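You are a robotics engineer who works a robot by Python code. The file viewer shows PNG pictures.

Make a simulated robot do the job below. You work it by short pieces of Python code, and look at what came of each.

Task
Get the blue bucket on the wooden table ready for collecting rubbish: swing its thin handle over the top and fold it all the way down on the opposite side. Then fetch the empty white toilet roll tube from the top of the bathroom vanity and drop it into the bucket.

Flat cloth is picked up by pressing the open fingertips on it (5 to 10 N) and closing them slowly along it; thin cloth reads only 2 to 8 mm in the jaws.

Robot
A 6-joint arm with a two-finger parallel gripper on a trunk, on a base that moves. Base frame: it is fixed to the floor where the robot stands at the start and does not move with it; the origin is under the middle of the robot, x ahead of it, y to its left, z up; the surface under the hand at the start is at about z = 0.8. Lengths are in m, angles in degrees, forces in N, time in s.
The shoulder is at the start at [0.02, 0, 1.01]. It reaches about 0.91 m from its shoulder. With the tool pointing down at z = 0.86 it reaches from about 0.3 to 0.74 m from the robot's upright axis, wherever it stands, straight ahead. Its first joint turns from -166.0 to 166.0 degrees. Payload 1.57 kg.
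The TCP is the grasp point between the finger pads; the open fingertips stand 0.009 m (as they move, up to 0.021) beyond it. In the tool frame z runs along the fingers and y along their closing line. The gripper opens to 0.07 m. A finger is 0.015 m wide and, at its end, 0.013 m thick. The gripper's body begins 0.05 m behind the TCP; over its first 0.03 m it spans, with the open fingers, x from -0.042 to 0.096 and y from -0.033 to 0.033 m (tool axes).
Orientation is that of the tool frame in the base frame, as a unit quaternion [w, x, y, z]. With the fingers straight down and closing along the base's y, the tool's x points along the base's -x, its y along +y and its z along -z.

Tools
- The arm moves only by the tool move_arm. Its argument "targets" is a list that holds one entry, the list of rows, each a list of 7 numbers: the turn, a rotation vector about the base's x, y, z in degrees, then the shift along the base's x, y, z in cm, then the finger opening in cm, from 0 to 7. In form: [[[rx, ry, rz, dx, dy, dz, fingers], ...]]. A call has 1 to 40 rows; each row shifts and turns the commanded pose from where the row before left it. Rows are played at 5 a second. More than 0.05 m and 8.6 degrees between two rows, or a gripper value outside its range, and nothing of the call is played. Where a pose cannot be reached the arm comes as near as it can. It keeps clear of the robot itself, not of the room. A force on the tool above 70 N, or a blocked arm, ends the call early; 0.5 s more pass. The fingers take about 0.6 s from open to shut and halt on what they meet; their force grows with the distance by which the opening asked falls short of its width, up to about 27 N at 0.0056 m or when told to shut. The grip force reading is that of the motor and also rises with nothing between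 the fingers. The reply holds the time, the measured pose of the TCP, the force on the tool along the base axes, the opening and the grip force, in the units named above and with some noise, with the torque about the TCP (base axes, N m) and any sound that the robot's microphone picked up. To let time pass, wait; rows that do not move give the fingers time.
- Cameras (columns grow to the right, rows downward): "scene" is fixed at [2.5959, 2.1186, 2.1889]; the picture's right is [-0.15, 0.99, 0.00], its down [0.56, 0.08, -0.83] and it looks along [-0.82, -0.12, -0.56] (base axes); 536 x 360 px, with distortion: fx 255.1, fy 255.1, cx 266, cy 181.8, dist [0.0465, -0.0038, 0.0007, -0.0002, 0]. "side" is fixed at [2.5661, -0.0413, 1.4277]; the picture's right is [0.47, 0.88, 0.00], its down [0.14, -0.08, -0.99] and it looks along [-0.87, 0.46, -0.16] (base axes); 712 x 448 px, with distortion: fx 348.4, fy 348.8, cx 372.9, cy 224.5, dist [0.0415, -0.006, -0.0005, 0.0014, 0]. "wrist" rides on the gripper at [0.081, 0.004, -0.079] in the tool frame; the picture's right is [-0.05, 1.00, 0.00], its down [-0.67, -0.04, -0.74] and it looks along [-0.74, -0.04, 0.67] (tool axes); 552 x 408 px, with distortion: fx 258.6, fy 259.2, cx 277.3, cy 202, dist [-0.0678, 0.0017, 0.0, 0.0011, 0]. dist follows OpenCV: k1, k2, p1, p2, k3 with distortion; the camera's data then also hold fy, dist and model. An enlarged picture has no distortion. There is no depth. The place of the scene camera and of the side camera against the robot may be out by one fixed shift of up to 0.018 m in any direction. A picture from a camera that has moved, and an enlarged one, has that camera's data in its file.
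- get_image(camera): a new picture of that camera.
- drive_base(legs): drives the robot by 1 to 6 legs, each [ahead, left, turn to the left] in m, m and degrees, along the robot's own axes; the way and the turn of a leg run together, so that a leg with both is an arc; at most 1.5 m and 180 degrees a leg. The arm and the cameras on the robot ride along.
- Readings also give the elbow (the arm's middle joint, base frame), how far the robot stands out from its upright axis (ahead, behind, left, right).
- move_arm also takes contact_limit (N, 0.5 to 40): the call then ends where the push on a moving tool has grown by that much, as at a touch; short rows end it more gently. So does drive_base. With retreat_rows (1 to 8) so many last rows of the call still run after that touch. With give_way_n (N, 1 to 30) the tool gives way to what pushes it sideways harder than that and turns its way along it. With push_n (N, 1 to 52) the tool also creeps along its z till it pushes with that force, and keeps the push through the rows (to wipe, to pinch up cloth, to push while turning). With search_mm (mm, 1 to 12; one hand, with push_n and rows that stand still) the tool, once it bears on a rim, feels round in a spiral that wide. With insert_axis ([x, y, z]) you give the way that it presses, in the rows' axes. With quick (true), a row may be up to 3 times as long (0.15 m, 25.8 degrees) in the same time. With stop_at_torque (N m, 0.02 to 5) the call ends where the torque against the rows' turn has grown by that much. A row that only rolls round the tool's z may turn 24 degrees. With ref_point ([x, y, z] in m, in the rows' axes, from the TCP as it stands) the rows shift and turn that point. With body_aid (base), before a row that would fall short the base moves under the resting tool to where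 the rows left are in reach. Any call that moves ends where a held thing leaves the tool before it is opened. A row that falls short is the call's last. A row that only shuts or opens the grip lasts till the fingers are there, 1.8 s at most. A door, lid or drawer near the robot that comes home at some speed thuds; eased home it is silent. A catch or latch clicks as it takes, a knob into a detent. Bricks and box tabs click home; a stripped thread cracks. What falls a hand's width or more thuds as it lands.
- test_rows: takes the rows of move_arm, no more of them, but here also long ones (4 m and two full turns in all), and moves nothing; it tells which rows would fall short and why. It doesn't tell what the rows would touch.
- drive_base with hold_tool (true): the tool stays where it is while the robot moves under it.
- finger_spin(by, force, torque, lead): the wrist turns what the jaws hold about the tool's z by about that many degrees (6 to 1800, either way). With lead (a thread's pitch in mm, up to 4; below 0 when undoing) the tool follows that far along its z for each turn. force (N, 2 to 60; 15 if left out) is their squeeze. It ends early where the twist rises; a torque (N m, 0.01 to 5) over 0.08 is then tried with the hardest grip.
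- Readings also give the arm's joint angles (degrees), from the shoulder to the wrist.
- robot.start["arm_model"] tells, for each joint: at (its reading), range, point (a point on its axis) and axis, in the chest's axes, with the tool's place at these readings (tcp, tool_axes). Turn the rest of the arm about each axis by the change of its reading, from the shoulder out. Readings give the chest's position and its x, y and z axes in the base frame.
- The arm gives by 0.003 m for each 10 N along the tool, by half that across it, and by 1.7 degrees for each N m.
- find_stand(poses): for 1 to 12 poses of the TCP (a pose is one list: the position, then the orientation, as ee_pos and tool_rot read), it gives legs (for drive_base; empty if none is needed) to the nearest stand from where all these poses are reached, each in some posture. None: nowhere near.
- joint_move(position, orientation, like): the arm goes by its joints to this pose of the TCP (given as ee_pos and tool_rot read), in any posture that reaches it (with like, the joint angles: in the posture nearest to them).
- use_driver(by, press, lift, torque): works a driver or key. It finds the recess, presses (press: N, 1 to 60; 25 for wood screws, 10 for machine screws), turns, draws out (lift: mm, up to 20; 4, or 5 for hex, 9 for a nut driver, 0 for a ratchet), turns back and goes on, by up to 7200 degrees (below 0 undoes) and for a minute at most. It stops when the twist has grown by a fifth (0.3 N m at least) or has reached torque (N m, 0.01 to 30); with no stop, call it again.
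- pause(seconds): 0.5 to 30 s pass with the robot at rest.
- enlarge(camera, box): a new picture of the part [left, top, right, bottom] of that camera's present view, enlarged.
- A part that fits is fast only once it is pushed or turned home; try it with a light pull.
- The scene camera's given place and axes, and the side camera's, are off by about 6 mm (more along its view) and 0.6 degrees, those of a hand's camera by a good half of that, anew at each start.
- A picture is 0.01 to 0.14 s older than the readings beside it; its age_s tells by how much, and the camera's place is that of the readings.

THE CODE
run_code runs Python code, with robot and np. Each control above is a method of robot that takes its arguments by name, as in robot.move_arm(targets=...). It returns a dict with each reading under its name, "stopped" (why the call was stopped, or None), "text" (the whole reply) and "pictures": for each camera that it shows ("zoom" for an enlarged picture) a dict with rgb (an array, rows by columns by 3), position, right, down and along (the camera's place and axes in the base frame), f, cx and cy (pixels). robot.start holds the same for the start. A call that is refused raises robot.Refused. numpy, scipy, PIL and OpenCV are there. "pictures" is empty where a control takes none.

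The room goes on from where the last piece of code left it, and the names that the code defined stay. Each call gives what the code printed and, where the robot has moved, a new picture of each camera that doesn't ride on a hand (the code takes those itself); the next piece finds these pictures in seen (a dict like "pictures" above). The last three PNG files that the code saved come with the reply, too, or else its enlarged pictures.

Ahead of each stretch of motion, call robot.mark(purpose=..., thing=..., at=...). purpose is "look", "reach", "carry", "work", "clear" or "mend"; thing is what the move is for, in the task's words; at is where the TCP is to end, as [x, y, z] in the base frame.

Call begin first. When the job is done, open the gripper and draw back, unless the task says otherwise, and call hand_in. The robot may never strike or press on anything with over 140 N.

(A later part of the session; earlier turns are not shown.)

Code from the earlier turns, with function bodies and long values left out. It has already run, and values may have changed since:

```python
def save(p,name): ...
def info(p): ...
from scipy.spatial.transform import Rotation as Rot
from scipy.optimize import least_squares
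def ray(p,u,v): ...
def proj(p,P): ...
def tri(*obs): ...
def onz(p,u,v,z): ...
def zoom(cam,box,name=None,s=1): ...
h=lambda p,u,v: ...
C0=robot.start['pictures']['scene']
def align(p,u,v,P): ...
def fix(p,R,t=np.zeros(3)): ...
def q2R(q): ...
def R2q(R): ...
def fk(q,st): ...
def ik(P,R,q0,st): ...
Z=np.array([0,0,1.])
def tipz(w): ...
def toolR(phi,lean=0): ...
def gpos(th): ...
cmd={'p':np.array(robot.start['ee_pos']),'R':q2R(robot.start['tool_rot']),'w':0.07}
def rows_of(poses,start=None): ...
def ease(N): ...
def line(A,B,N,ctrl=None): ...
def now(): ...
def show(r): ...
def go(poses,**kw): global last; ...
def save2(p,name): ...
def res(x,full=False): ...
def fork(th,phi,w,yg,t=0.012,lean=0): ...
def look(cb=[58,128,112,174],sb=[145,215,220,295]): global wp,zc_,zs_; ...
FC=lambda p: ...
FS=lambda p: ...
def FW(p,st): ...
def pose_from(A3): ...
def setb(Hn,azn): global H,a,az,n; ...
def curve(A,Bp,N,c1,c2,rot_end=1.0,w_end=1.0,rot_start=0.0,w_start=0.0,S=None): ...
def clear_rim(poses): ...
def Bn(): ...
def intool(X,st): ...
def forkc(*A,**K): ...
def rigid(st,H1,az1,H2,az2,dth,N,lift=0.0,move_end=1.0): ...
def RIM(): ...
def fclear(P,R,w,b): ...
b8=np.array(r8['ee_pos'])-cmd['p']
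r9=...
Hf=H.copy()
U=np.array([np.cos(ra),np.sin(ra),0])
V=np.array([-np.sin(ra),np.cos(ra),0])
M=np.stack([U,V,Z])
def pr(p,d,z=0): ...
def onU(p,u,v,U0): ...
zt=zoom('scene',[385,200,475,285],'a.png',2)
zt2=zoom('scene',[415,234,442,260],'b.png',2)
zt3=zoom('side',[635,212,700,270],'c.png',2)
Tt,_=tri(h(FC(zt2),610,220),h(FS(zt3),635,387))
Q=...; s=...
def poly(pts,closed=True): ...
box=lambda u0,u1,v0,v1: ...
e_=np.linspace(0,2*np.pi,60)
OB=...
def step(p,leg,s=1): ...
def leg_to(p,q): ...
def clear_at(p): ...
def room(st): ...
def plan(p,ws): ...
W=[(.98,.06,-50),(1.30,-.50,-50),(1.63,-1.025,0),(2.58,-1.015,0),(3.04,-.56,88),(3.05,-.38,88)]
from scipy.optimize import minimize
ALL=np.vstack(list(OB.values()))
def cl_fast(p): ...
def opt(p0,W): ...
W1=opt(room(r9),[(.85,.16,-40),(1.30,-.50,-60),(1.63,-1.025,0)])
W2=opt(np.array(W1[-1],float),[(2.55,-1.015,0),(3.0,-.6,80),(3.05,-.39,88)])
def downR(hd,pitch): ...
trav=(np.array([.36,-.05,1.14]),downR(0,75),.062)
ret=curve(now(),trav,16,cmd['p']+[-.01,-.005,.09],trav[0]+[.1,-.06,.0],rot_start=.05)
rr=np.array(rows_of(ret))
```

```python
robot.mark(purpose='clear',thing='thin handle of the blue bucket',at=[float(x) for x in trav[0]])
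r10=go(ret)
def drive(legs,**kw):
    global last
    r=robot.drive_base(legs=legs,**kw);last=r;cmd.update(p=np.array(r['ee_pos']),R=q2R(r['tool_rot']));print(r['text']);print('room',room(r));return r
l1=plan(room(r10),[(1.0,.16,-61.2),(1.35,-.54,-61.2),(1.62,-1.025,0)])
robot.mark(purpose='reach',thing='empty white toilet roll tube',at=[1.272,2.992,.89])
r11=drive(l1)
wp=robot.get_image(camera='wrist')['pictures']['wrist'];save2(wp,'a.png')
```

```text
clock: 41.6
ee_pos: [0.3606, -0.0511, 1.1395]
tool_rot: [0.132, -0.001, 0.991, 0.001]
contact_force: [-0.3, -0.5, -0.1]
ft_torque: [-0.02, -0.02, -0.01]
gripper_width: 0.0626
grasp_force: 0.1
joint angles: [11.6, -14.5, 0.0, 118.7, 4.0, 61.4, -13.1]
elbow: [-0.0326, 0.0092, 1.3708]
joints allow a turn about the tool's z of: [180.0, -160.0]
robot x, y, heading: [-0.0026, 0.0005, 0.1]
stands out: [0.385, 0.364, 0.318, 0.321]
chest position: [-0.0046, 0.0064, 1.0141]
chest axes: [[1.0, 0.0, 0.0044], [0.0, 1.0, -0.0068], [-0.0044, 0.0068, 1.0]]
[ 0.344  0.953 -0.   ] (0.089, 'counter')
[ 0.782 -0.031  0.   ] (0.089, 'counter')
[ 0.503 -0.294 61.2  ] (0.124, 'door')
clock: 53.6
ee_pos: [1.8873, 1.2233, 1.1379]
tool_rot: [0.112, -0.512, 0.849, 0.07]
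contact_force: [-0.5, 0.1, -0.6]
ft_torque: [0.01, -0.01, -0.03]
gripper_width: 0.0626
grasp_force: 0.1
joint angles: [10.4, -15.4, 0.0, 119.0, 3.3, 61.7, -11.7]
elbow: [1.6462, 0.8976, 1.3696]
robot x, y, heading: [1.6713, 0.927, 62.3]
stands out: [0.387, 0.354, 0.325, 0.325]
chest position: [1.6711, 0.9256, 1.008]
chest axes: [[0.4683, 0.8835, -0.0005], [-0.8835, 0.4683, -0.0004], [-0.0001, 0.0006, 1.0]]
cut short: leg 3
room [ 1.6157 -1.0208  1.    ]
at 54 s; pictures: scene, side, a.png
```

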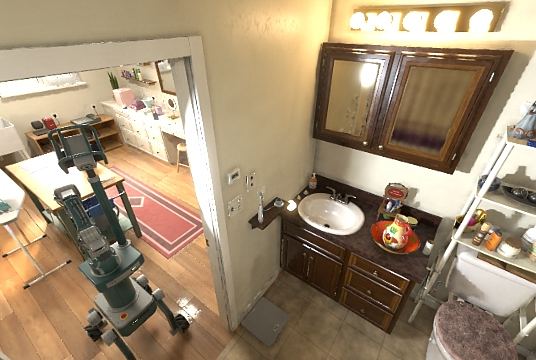

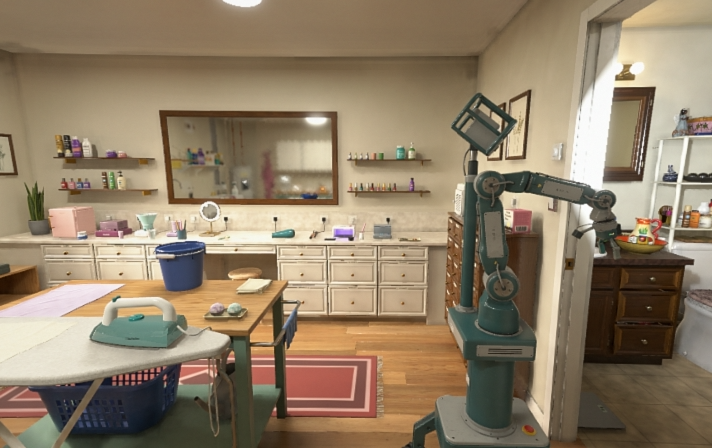

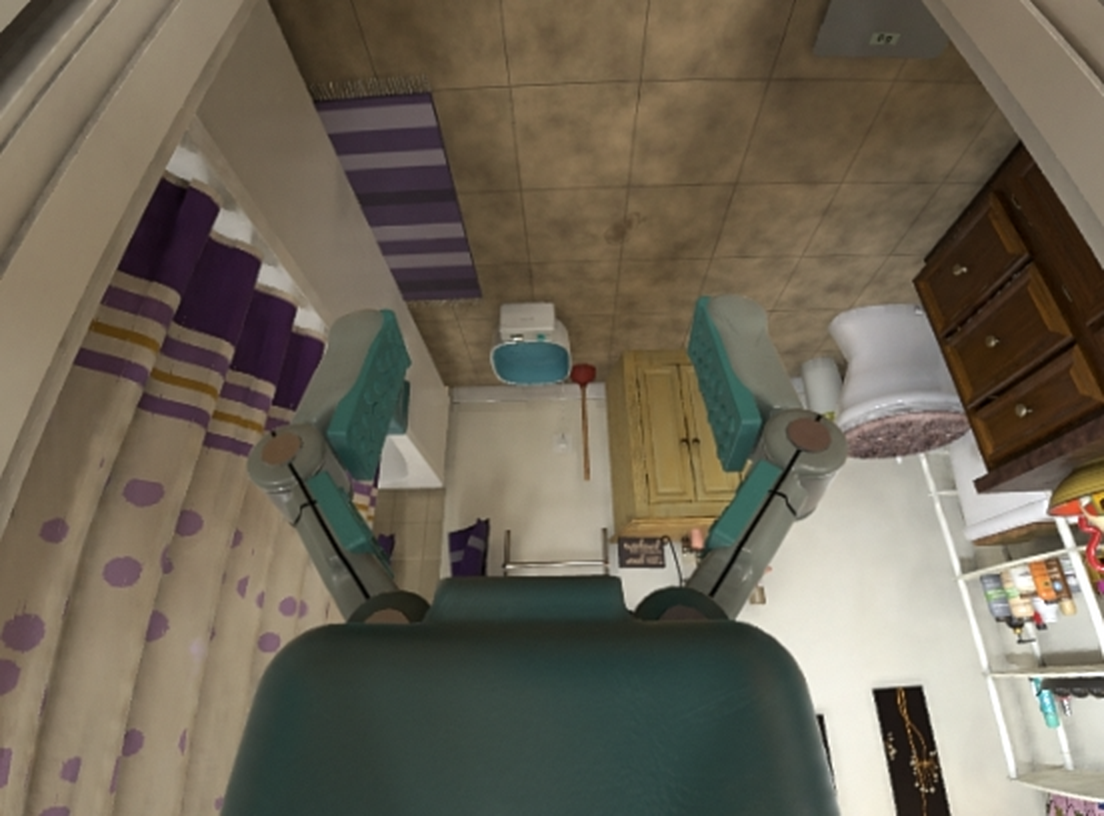

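```python
print({k:v for k,v in r11.items() if k not in('text','pictures')})
wq=FW(wp,r11)
for uv in [(240,20),(100,270),(940,20),(1080,230)]: print(uv,onU(wq,*uv,2.22))
pr(wq,dict(scale_a=(813,52),scale_b=(935,58),spa1=(553,303),spa2=(500,303),cab=(624,351),mat1=(431,93),mat2=(481,297),tub=(315,100),toilet=(835,312),van=(915,280)))
pr(wq,dict(lid=(833,440)),.42)
z1=zoom('scene',[40,230,260,360],'a.png',2)
```

```text
{'stopped': None, 'clock': 53.6, 'ee_pos': [1.8873, 1.2233, 1.1379], 'tool_rot': [0.112, -0.512, 0.849, 0.07], 'contact_force': [-0.5, 0.1, -0.6], 'ft_torque': [0.01, -0.01, -0.03], 'gripper_width': 0.0626, 'grasp_force': 0.1, 'joint angles': [10.4, -15.4, 0.0, 119.0, 3.3, 61.7, -11.7], 'elbow': [1.6462, 0.8976, 1.3696], 'robot x, y, heading': [1.6713, 0.927, 62.3], 'stands out': [0.387, 0.354, 0.325, 0.325], 'chest position': [1.6711, 0.9256, 1.008], 'chest axes': [[0.4683, 0.8835, -0.0005], [-0.8835, 0.4683, -0.0004], [-0.0001, 0.0006, 1.0]], 'cut short': 'leg 3'}
(240, 20) [ 2.22   -1.4936  0.4244]
(100, 270) [ 2.22  -1.497  0.869]
(940, 20) [ 2.22   -0.5794  0.497 ]
(1080, 230) [ 2.22   -0.5884  0.8604]
scale_a [ 2.534 -0.491  0.   ]
scale_b [ 2.541 -0.197  0.   ]
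spa1 [ 3.413 -1.107  0.   ]
spa2 [ 3.402 -1.302  0.   ]
cab [ 3.755 -0.818  0.   ]
mat1 [ 2.601 -1.364  0.   ]
mat2 [ 3.364 -1.366  0.   ]
tub [ 2.596 -1.646  0.   ]
toilet [ 3.517 -0.016  0.   ]
van [3.332 0.201 0.   ]
lid [ 3.793 -0.012  0.42 ]
at 54 s; pictures: a.png
```

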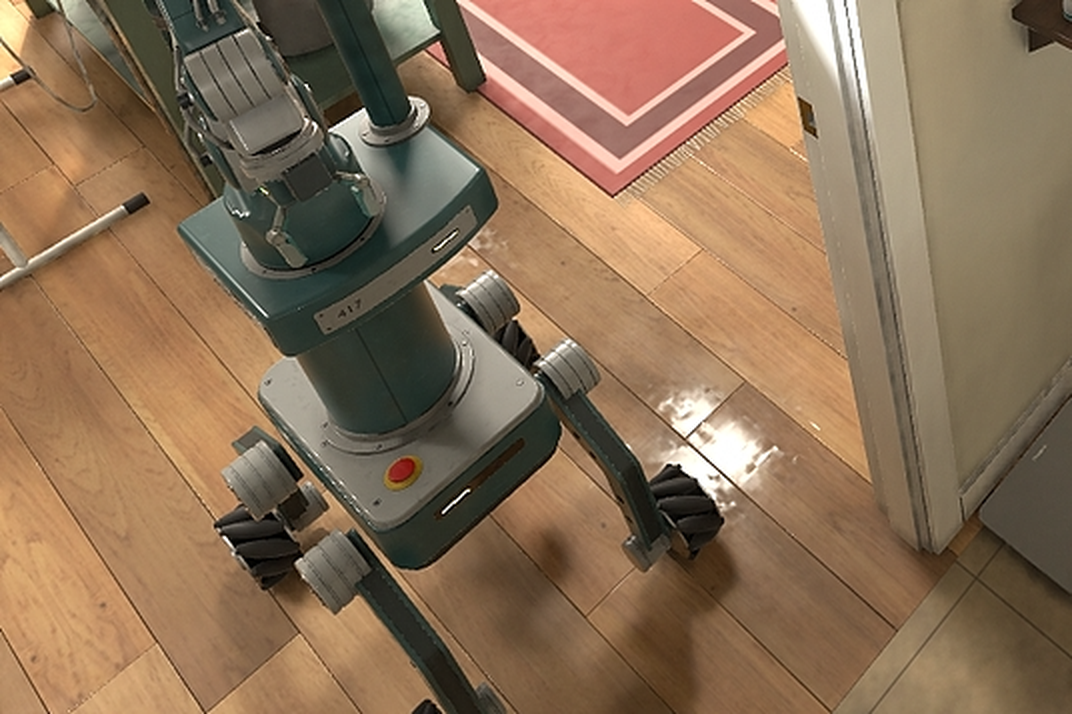

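```python
l2=plan(room(r11),[(2.62,-1.025,0),(3.08,-.40,88)])
robot.mark(purpose='reach',thing='empty white toilet roll tube',at=[1.272,2.992,.89])
r12=drive(l2)
w12=robot.get_image(camera='wrist')['pictures']['wrist'];save2(w12,'a.png')
u,v=proj(FC(C0),cmd['p'])[0];g12=zoom('scene',[int(u-30),int(v-35),int(u+30),int(v+15)],'b.png',2)
print(proj(FC(g12),cmd['p']+cmd['R'].apply([[0,s*.0313,tipz(.0626)] for s in(-1,1)]))*2+.5)
print(proj(FW(w12,r12),[Tt,Tt-.1*Z])*2+.5)
u,v=proj(FW(w12,r12),Tt)[0];z12=zoom('wrist',[int(u-70),int(v-60),int(u+70),int(v+40)],'c.png',2)
```

```text
[ 1.004 -0.013 -1.   ] (0.092, 'wallL')
[ 0.846  0.144 88.   ] (0.051, 'spa')
clock: 63.0
ee_pos: [1.5127, 2.7047, 1.1371]
tool_rot: [-0.031, 0.961, -0.242, -0.127]
contact_force: [0.8, -0.6, 0.5]
ft_torque: [-0.04, 0.0, -0.05]
gripper_width: 0.0626
grasp_force: 0.1
joint angles: [10.3, -15.4, 0.0, 119.0, 3.3, 61.7, -11.6]
elbow: [1.835, 2.457, 1.3673]
robot x, y, heading: [1.8038, 2.4824, 151.5]
stands out: [0.387, 0.36, 0.323, 0.333]
chest position: [1.8052, 2.4847, 1.008]
chest axes: [[-0.8784, 0.478, -0.0005], [-0.478, -0.8784, -0.0007], [-0.0008, -0.0004, 1.0]]
cut short: leg 2
room [ 3.0437 -0.3901 90.2   ]
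[[630.0344 558.2749]
 [455.5869 486.455 ]]
[[434.3365 356.1525]
 [443.0754 279.8829]]
at 63 s; pictures: scene, side, a.png, b.png, c.png
```

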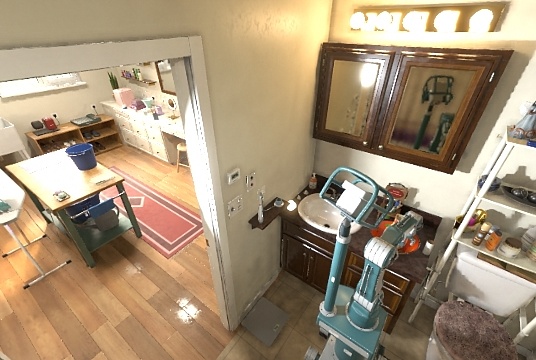

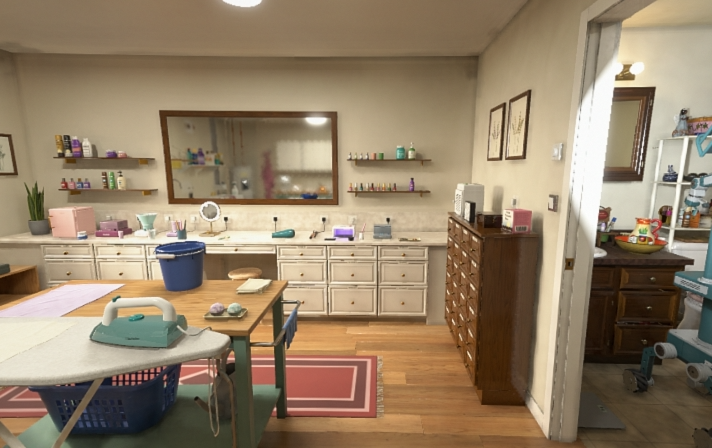

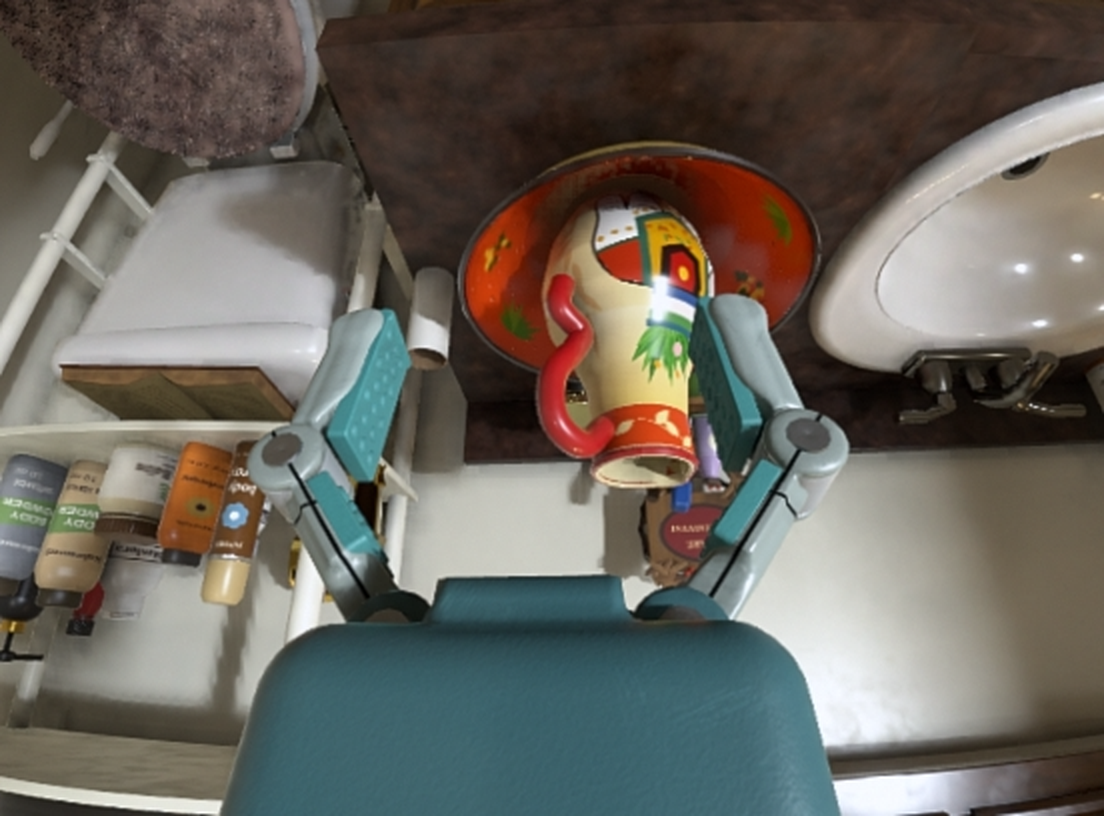

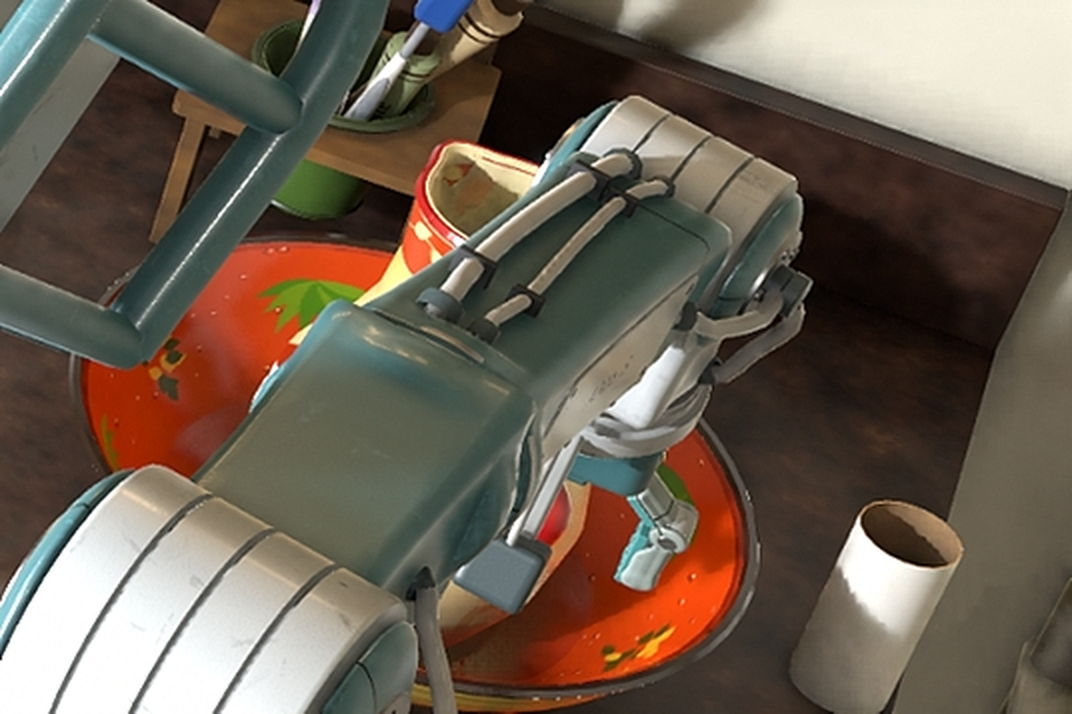

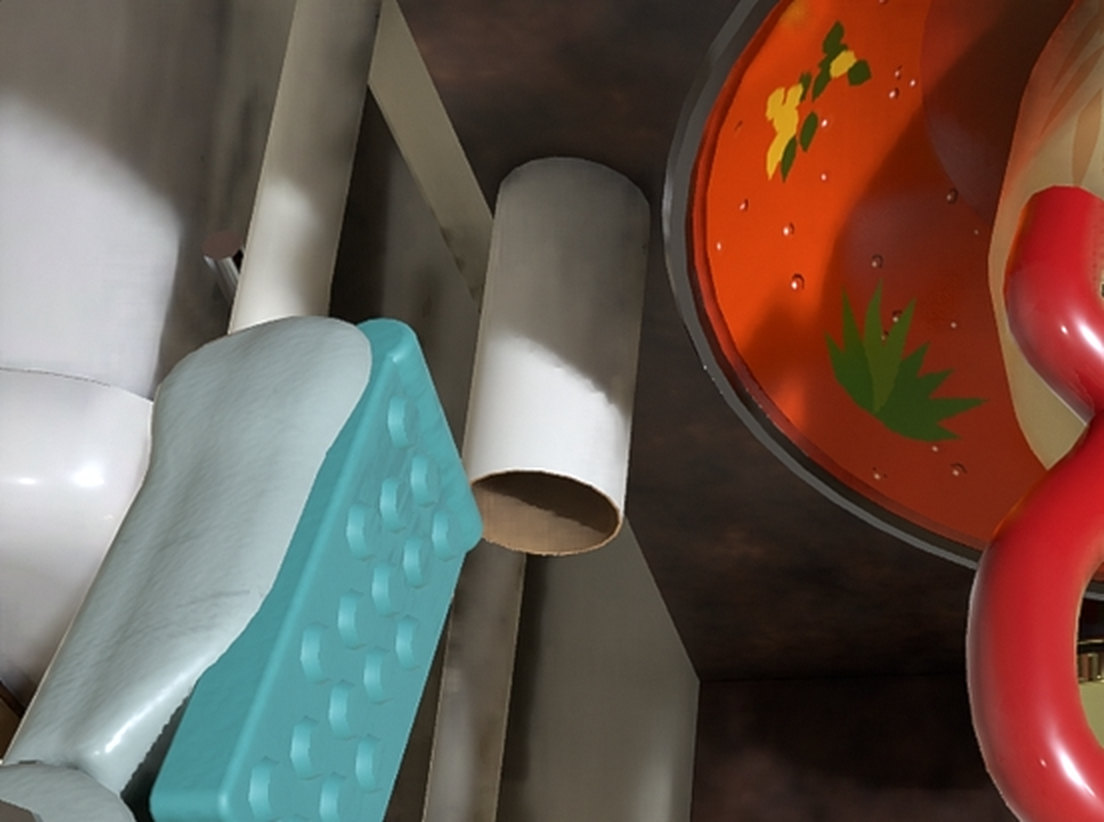

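```python
Rl=align(*h(FC(g12),624,582),cmd['p']+cmd['R'].apply([0,-.0313,tipz(.0626)]));FL=lambda p:fix(FC(p),Rl)
T1,e=tri(h(FW(z12,r12),545,512),h(FL(zt2),610,220),h(FS(zt3),635,387));print(M@T1,e)
print(M@onz(*h(FW(z12,r12),545,512),.909),M@onz(*h(FW(z12,r12),573,205),.808))
T1=onz(*h(FW(z12,r12),545,512),.909)
Rg=downR(151.3-4,74)
grasp=T1-.022*Z;preg=grasp-Rg.apply([0,0,.075])
ap=curve(now(),(preg,Rg,.062),20,cmd['p']+.11*U+.08*V,preg-.09*V+.09*Z)
rr=np.array(rows_of(ap));print(np.linalg.norm(rr[:,3:6],axis=1).max())
q=r12['joint angles']
for P,R,w in ap[1::2]+[(grasp,Rg,.062)]:
    q,e=ik(P,R,q,r12);pts=fk(q,r12)[2];print((M@P).round(3),q.round(0),round(e,4),'wrist',(M@pts[5]).round(2),'cam',(M@(P+R.apply([.085,0,-.07]))).round(2))
t=robot.test_rows(targets=[rows_of(ap+[(grasp,Rg,.062)])])['text'];print(t)
if 'every row' in t:
    robot.mark(purpose='reach',thing='empty white toilet roll tube',at=[float(x) for x in grasp])
    r13=go(ap);w13=robot.get_image(camera='wrist')['pictures']['wrist'];save2(w13,'a.png')
    g13=zoom('scene',[400,215,460,265],'b.png',2);s13=zoom('side',[635,205,700,265],'c.png',2)
```

```text
[3.2389 0.3298 0.9097] [0.00514028582934894, 0.0049198918815903355, 0.0009312099688451906]
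[3.2427 0.326  0.909 ] [3.2434 0.3214 0.808 ]
3.3167283971889128
[ 3.108 -0.021  1.137] [ 11. -15.   0. 118.   3.  62. -12.] 0.0 wrist [ 3.11 -0.07  1.32] cam [ 3.11 -0.12  1.18]
[ 3.131 -0.001  1.134] [ 14. -11.   0. 115.   4.  61. -15.] 0.0 wrist [ 3.13 -0.05  1.32] cam [ 3.13 -0.1   1.18]
[3.16  0.034 1.126] [ 17.  -5.   0. 110.   5.  60. -18.] 0.0 wrist [ 3.16 -0.02  1.31] cam [ 3.16 -0.07  1.17]
[3.188 0.081 1.108] [ 19.   4.   0. 103.   5.  58. -20.] 0.0 wrist [3.19 0.03 1.29] cam [ 3.19 -0.02  1.15]
[3.211 0.135 1.082] [ 19.  14.   0.  95.   5.  56. -20.] 0.0 wrist [3.21 0.08 1.27] cam [3.21 0.03 1.13]
[3.227 0.19  1.05 ] [ 19.  24.   0.  86.   5.  55. -19.] 0.0 wrist [3.23 0.14 1.23] cam [3.22 0.09 1.09]
[3.236 0.238 1.016] [ 18.  33.   0.  76.   5.  55. -17.] 0.0 wrist [3.23 0.19 1.2 ] cam [3.23 0.14 1.06]
[3.24  0.275 0.987] [ 17.  41.   0.  68.   4.  55. -16.] 0.0 wrist [3.24 0.22 1.17] cam [3.23 0.17 1.03]
[3.241 0.298 0.967] [ 17.  46.   0.  63.   4.  56. -15.] 0.0 wrist [3.24 0.25 1.15] cam [3.23 0.2  1.01]
[3.241 0.305 0.959] [ 17.  48.   0.  61.   4.  56. -14.] 0.0 wrist [3.24 0.25 1.14] cam [3.23 0.2  1.  ]
[3.243 0.326 0.887] [ 16.  56.   0.  57.   4.  51. -14.] 0.0 wrist [3.24 0.27 1.07] cam [3.24 0.23 0.93]
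every row is in reach
clock: 68.0
ee_pos: [1.2891, 2.9861, 0.9618]
tool_rot: [-0.037, 0.949, -0.281, -0.135]
contact_force: [-1.1, -0.5, 0.5]
ft_torque: [-0.01, 0.01, 0.0]
gripper_width: 0.0626
grasp_force: 0.0
joint angles: [17.1, 48.1, 0.0, 60.2, 4.6, 56.0, -14.7]
elbow: [1.5842, 2.704, 1.2246]
joints allow a turn about the tool's z of: [180.0, -150.0]
robot x, y, heading: [1.8038, 2.4824, 151.5]
stands out: [0.717, 0.359, 0.323, 0.333]
chest position: [1.8041, 2.4871, 1.0095]
chest axes: [[-0.8782, 0.4783, -0.0017], [-0.4783, -0.8782, 0.0001], [-0.0015, 0.0009, 1.0]]
at 68 s; pictures: scene, side, a.png, b.png, c.png
```

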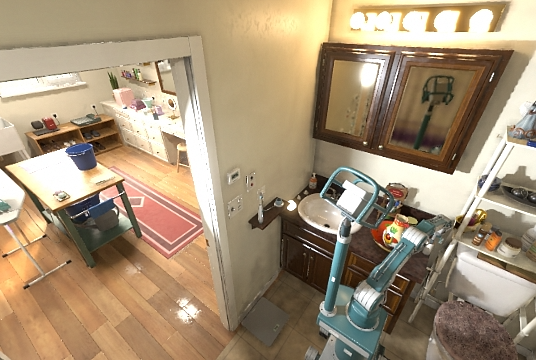

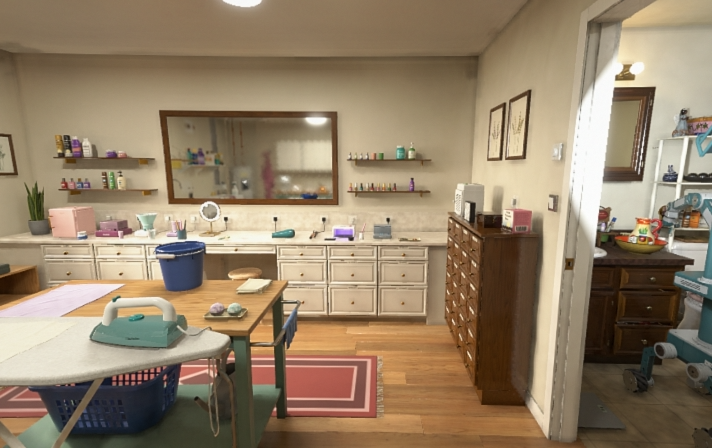

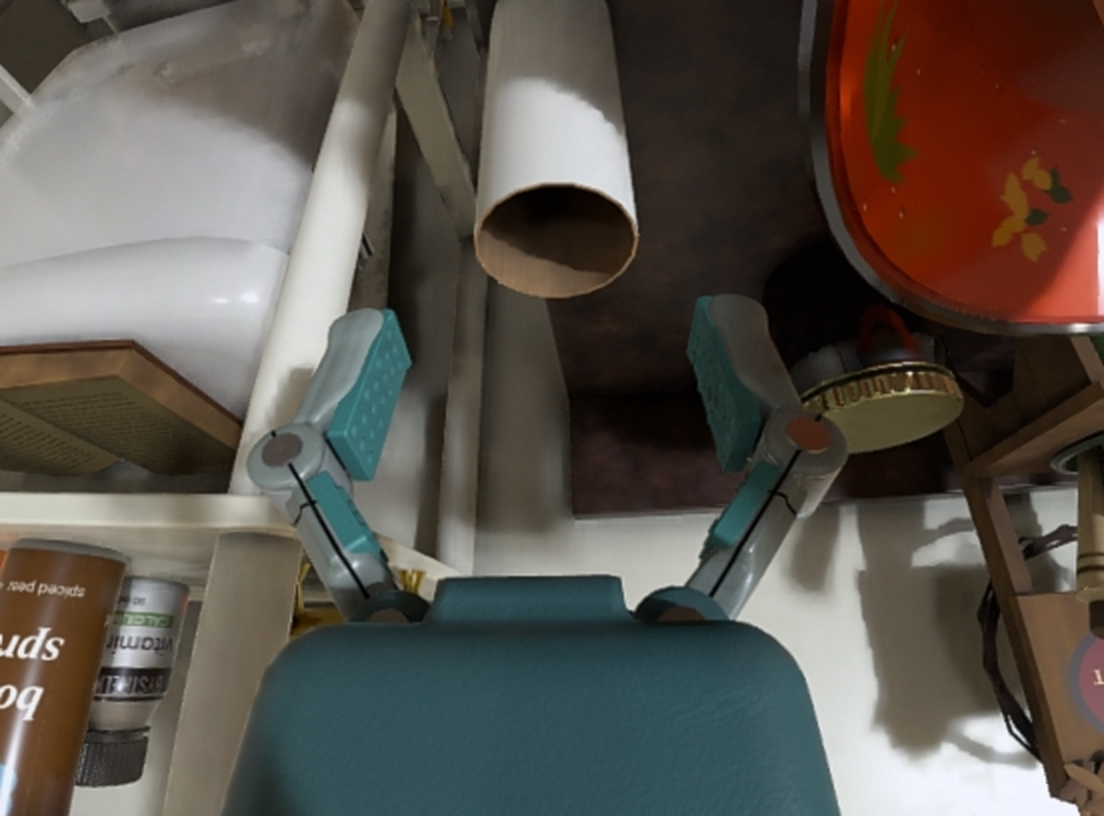

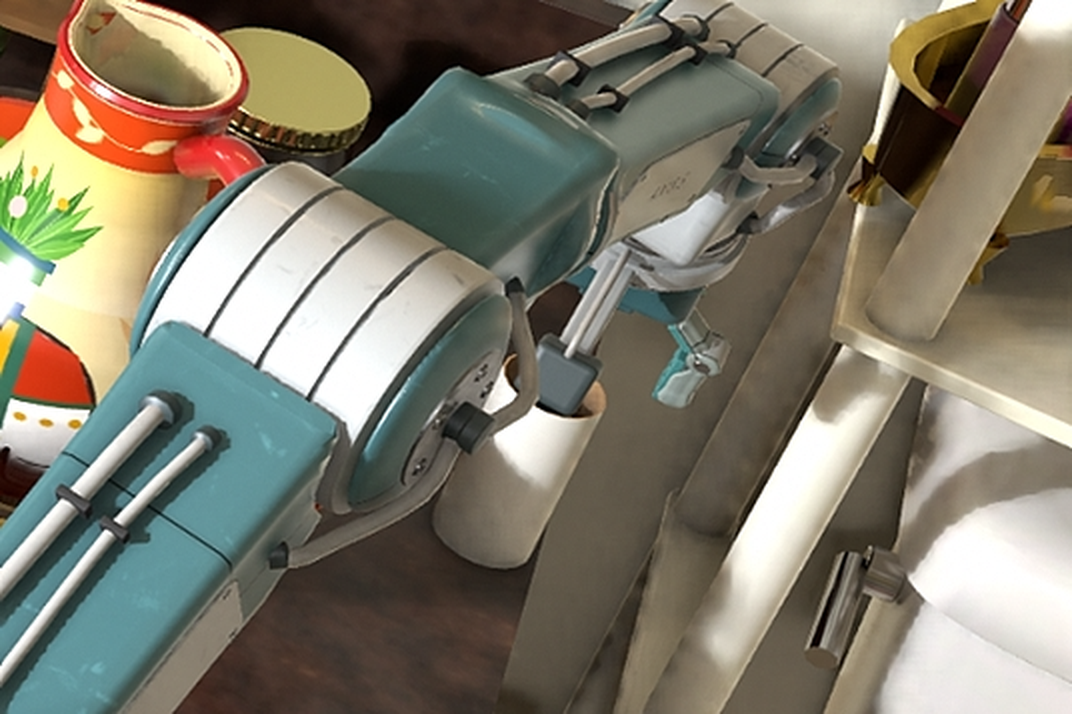

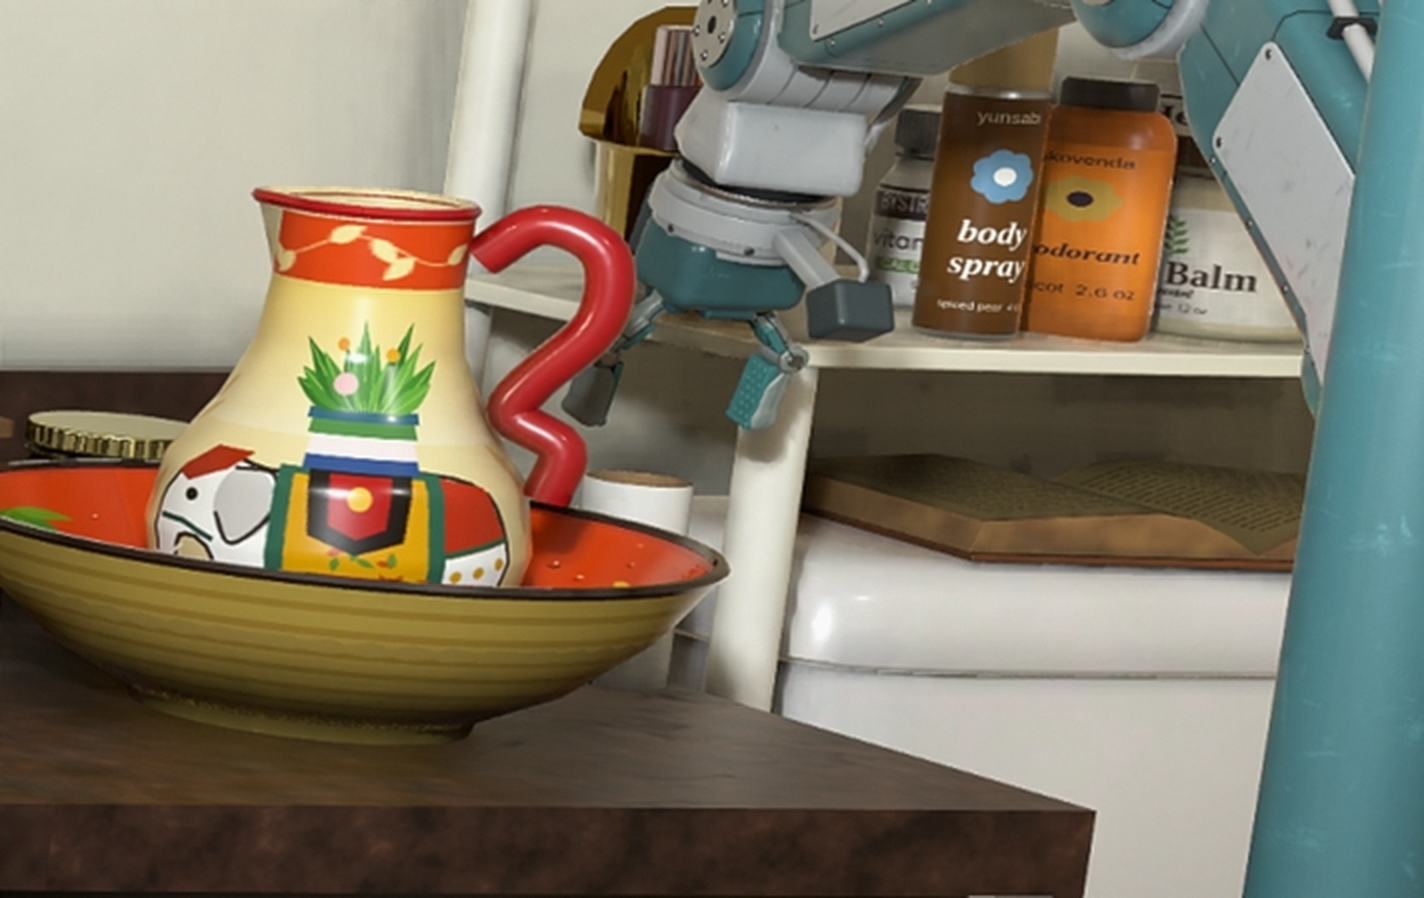

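```python
R13=q2R(r13['tool_rot']);p13=np.array(r13['ee_pos'])
Rl=align(*h(FC(g13),660,399),p13+R13.apply([0,-.0313,tipz(.0626)]))
Rl2=align(*h(FS(s13),665,423),p13+R13.apply([0,0,tipz(.0626)]))
T2,e=tri(h(FW(w13,r13),556,238),h(FL(zt2),610,220),h(fix(FS(s13),Rl2),638,479));print(M@T2,e,intool(T2,r13))
for z in (.905,.91,.915,.92):
    Q=np.array([onz(*h(FW(w13,r13),u,v),z)[:2] for u,v in [(475,243),(500,201),(560,182),(615,200),(638,237),(610,283),(555,298),(500,283)]]);s=least_squares(lambda x:np.linalg.norm(Q-x[:2],axis=1)-x[2],[*Tt[:2],.02]);print(z,M@np.r_[s.x[:2],z],s.x[2],intool(np.r_[s.x[:2],z],r13))
```

```text
[3.2353 0.3142 0.9215] [0.00445784246814694, 0.004852911134034723, 0.0006743612460111913] [0.0009 0.0035 0.0417]
0.905 [3.239  0.3297 0.905 ] 0.024337515766185244 [-0.0097  0.001   0.0619]
0.91 [3.2384 0.3244 0.91  ] 0.02323163501639701 [-0.0058  0.0012  0.0556]
0.915 [3.2379 0.319  0.915 ] 0.022125754269881472 [-0.002   0.0013  0.0493]
0.92 [3.2373 0.3136 0.92  ] 0.021019873517128983 [0.0018 0.0015 0.043 ]
at 68 s; pictures: none, as the robot has not moved
```

```python
T3=M.T@np.array([3.2375,.316,.918]);grasp=T3-.022*Z
b13=p13-cmd['p']
dn=line(now(),(grasp-b13,Rg,.062),8);dn+= [(grasp-b13,Rg,.038)]
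robot.mark(purpose='reach',thing='empty white toilet roll tube',at=[float(x) for x in grasp])
r14=go(dn);w14=robot.get_image(camera='wrist')['pictures']['wrist'];save2(w14,'a.png')
s14=zoom('side',[635,205,700,265],'c.png',2)
```

```text
clock: 70.6
ee_pos: [1.2764, 2.992, 0.8954]
tool_rot: [-0.037, 0.949, -0.282, -0.134]
contact_force: [1.2, -0.5, 0.2]
ft_torque: [0.01, 0.01, 0.01]
gripper_width: 0.0392
grasp_force: 8.2
joint angles: [16.7, 54.5, 0.0, 59.2, 4.7, 50.8, -14.7]
elbow: [1.5639, 2.7204, 1.1899]
joints allow a turn about the tool's z of: [180.0, -150.0]
robot x, y, heading: [1.8038, 2.4824, 151.5]
stands out: [0.731, 0.359, 0.323, 0.333]
chest position: [1.804, 2.4871, 1.0095]
chest axes: [[-0.8782, 0.4783, -0.0018], [-0.4783, -0.8782, 0.0001], [-0.0015, 0.0009, 1.0]]
at 71 s; pictures: scene, side, a.png, c.png
```

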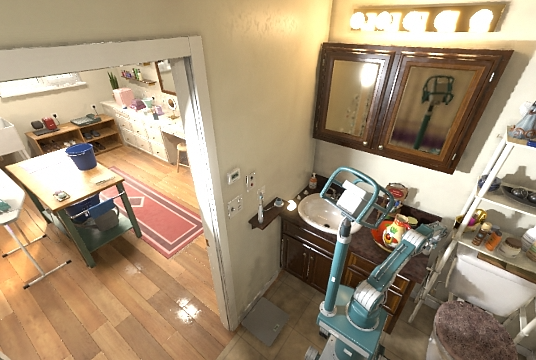

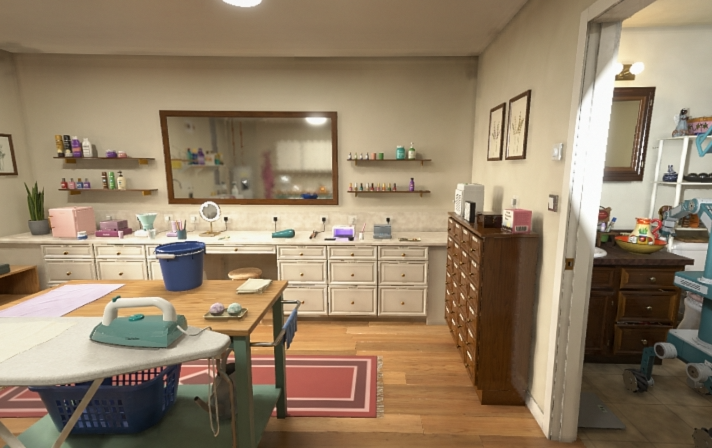

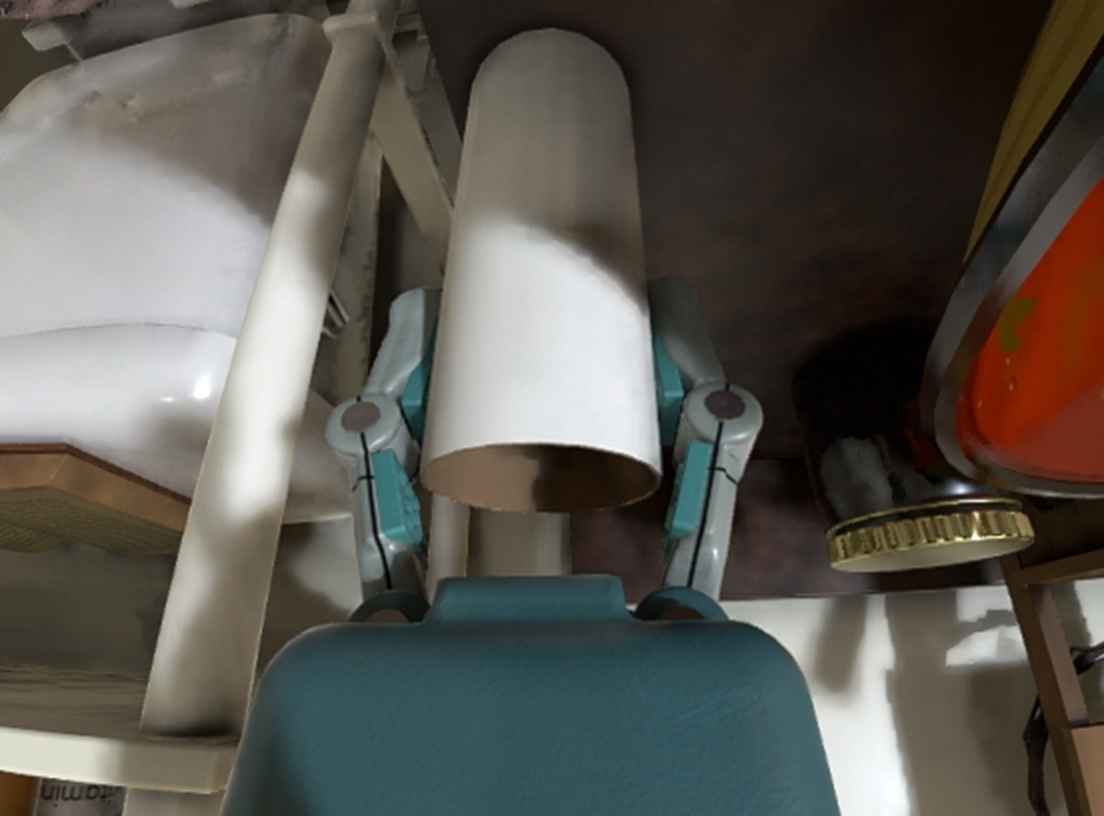

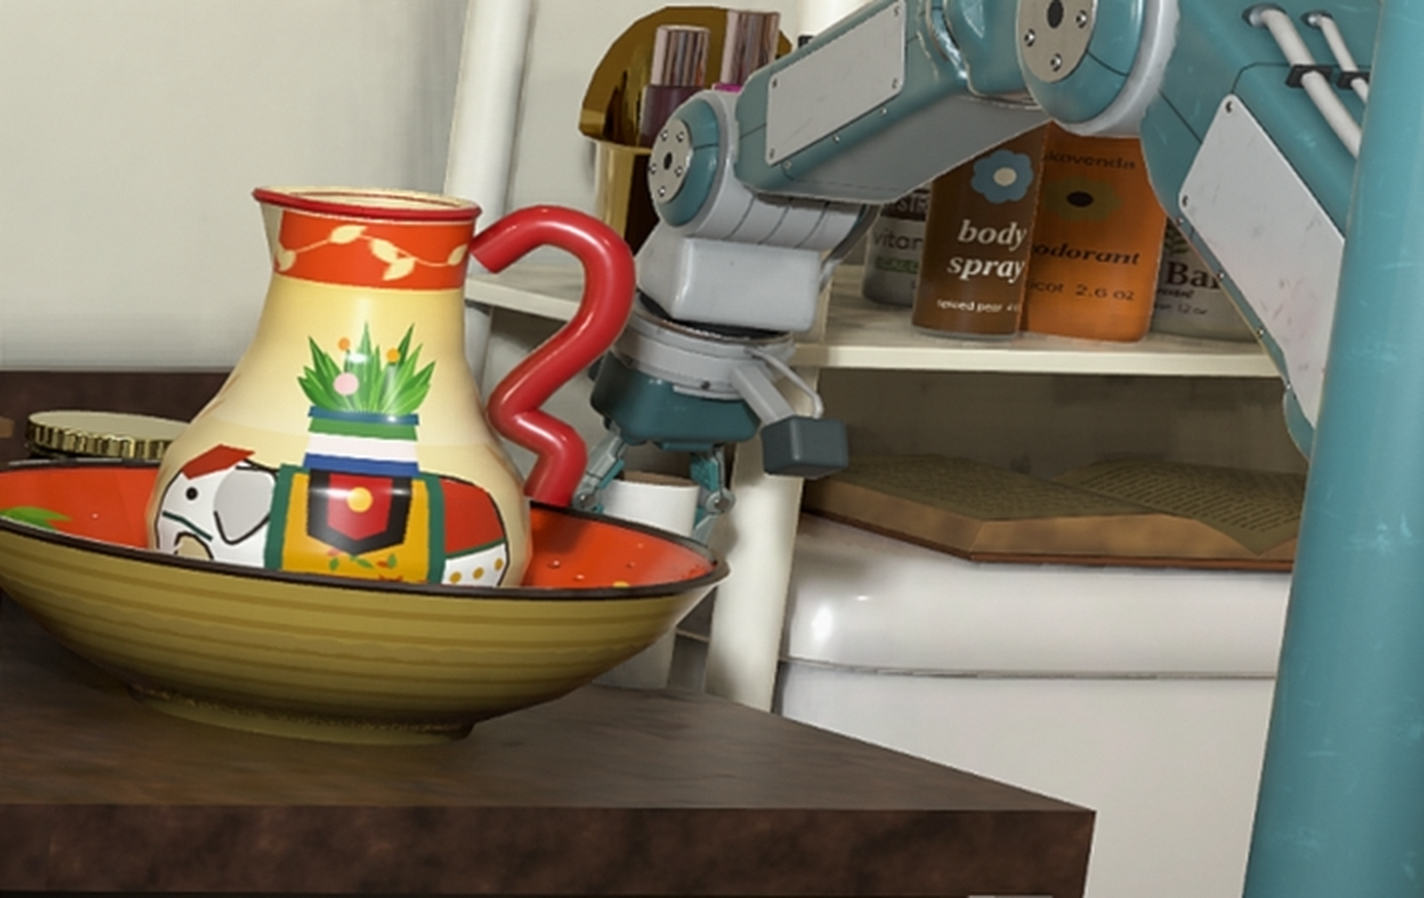

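```python
rp=np.array([*r14['robot x, y, heading'][:2],0])
trv=(rp+.36*V+.07*U+1.16*Z,Rg,.038)
out=curve(now(),trv,20,cmd['p']+.17*Z-.02*V+.01*U,trv[0]+.1*U+.1*V)
t=robot.test_rows(targets=[rows_of(out)])['text'];print(t,np.linalg.norm(np.array(rows_of(out))[:,3:6],axis=1).max())
robot.mark(purpose='carry',thing='empty white toilet roll tube',at=[float(x) for x in trv[0]])
r15=go(out);save2(robot.get_image(camera='wrist')['pictures']['wrist'],'a.png')
OB['wallR']=box(2.075,2.225,-2.5,-1.465);OB['door']=poly([(1.98,-1.46),(2.04,-1.47),(1.89,-2.35),(1.84,-2.34)]);ALL=np.vstack(list(OB.values()))
la=plan(room(r15),[(2.97,-.72,112),(2.68,-1.03,180)])
la1=plan(room(r15),[(2.7,-1.03,180)])
Wb=opt(np.array([1.62,-1.03,180.]),[(1.27,-.55,160),(1.05,.05,165),(.42,.08,200)]);print(np.array(Wb));plan(np.array([1.62,-1.03,180.]),Wb)
```

```text
every row is in reach 3.9235602183311125
clock: 75.7
ee_pos: [1.5228, 2.7147, 1.1617]
tool_rot: [-0.037, 0.95, -0.281, -0.134]
contact_force: [0.2, 0.1, -0.7]
ft_torque: [0.0, -0.02, 0.02]
gripper_width: 0.0392
grasp_force: 6.3
joint angles: [12.7, -16.5, 0.0, 116.0, 2.9, 64.8, -9.2]
elbow: [1.8358, 2.4502, 1.3685]
joints allow a turn about the tool's z of: [180.0, -160.0]
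robot x, y, heading: [1.8038, 2.4823, 151.5]
stands out: [0.384, 0.36, 0.323, 0.333]
chest position: [1.8047, 2.4851, 1.0096]
chest axes: [[-0.8782, 0.4783, -0.0005], [-0.4783, -0.8782, -0.0006], [-0.0007, -0.0003, 1.0]]
[-0.311  0.137 21.8  ] (0.032, 'scale')
[ 0.071  0.445 68.   ] (-0.015, 'scale')
[-0.231  0.772 89.8  ] (-0.12, 'scale')
[[  1.291  -0.674 186.109]
 [  1.214   0.016 186.125]
 [  0.42    0.08  200.   ]]
[ 0.31  -0.373  6.109] (0.131, 'dresser')
[ 0.003 -0.694  0.016] (0.128, 'dresser')
[ 0.761 -0.242 13.875] (0.13, 'tableleg')
at 76 s; pictures: scene, side, a.png
```

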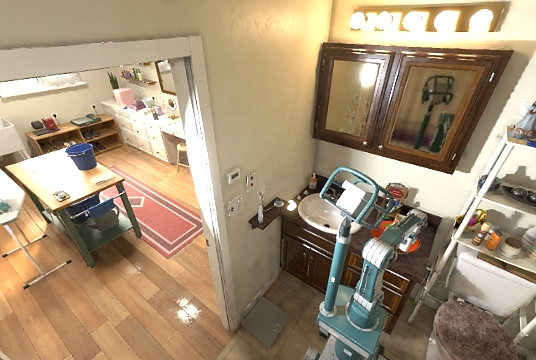

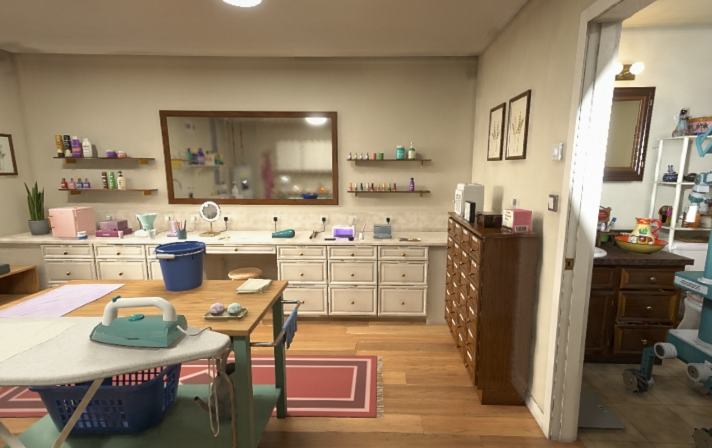

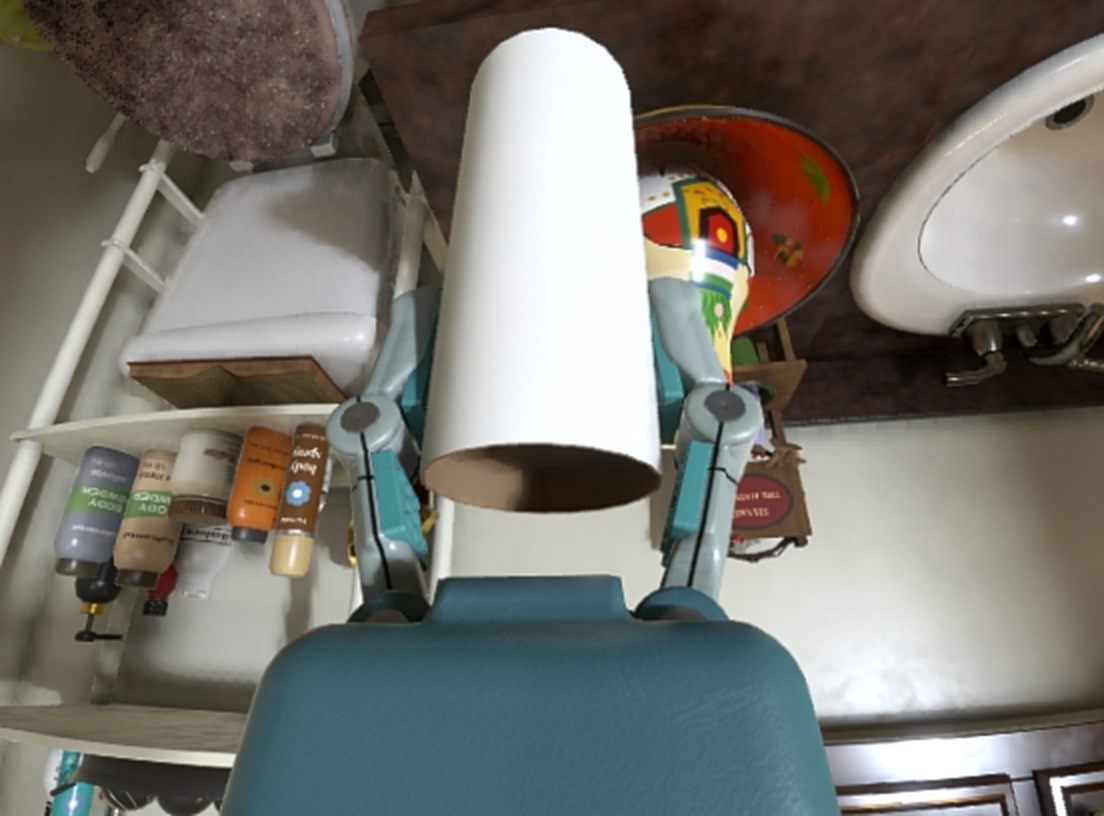

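```python
Wa=opt(room(r15),[(3.0,-.85,110),(2.8,-1.03,178),(1.62,-1.035,180)]);print(np.array(Wa));plan(room(r15),Wa)
for W_ in ([(2.95,-.85,100),(2.75,-1.035,180)],[(2.92,-.92,105),(2.7,-1.035,180)],[(2.95,-.88,110),(2.72,-1.035,180)]): print(W_);plan(room(r15),W_)
```

```text
[[  2.879  -0.956  74.575]
 [  2.751  -1.086 171.447]
 [  1.62   -1.035 180.   ]]
[ -0.584   0.088 -15.625] (0.084, 'vanity')
[-0.044  0.201 96.872] (0.113, 'scale')
[1.133 0.034 8.553] (0.099, 'wallL')
[(2.95, -0.85, 100), (2.75, -1.035, 180)]
[-0.45   0.134  9.8  ] (0.039, 'spa')
[ 0.037  0.294 80.   ] (0.041, 'spa')
[(2.92, -0.92, 105), (2.7, -1.035, 180)]
[-0.51   0.193 14.8  ] (0.04, 'scale')
[ 0.112  0.242 75.   ] (0.053, 'spa')
[(2.95, -0.88, 110), (2.72, -1.035, 180)]
[-0.468  0.179 19.8  ] (0.009, 'spa')
[ 0.106  0.276 70.   ] (0.009, 'spa')
at 76 s; pictures: none, as the robot has not moved
```

```python
la=plan(room(r15),[(2.87,-.98,90),(2.70,-1.035,178.5)])
robot.mark(purpose='carry',thing='empty white toilet roll tube',at=[float(Hf[0]),float(Hf[1]),1.0])
r16=drive(la)
if not r16['stopped']:
    r17=drive(plan(room(r16),[(1.62,-1.035,180)]))
save2(robot.get_image(camera='wrist')['pictures']['wrist'],'a.png')
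```

```text
[-0.59   0.175 -0.2  ] (0.061, 'scale')
[ 0.088  0.177 88.5  ] (0.089, 'scale')
clock: 82.9
ee_pos: [1.9675, 1.5993, 1.161]
tool_rot: [0.065, 0.876, 0.461, -0.124]
contact_force: [-0.1, -1.1, -0.3]
ft_torque: [0.0, 0.01, -0.02]
gripper_width: 0.0392
grasp_force: 6.2
joint angles: [12.5, -16.6, 0.0, 116.2, 2.5, 64.5, -8.9]
elbow: [2.2397, 1.9057, 1.3672]
robot x, y, heading: [2.2059, 1.8742, -120.1]
stands out: [0.383, 0.365, 0.314, 0.309]
chest position: [2.2059, 1.8738, 1.0086]
chest axes: [[-0.503, -0.8643, -0.0005], [0.8643, -0.503, -0.0009], [0.0005, -0.0008, 1.0]]
room [   2.7033   -1.0349 -181.4   ]
[279.625   3.452 361.4  ] (0.133, 'door')
Traceback (most recent call last):
  File "code40", line 6, in <module>
    r17=drive(plan(room(r16),[(1.62,-1.035,180)]))
  File "code32", line 6, in drive
    r=robot.drive_base(legs=legs,**kw);last=r;cmd.update(p=np.array(r['ee_pos']),R=q2R(r['tool_rot']));print(r['text']);print('room',room(r));return r
Refused: 279.6246712070547 is not a number from -1.5 to 1.5
at 83 s; pictures: scene, side
```

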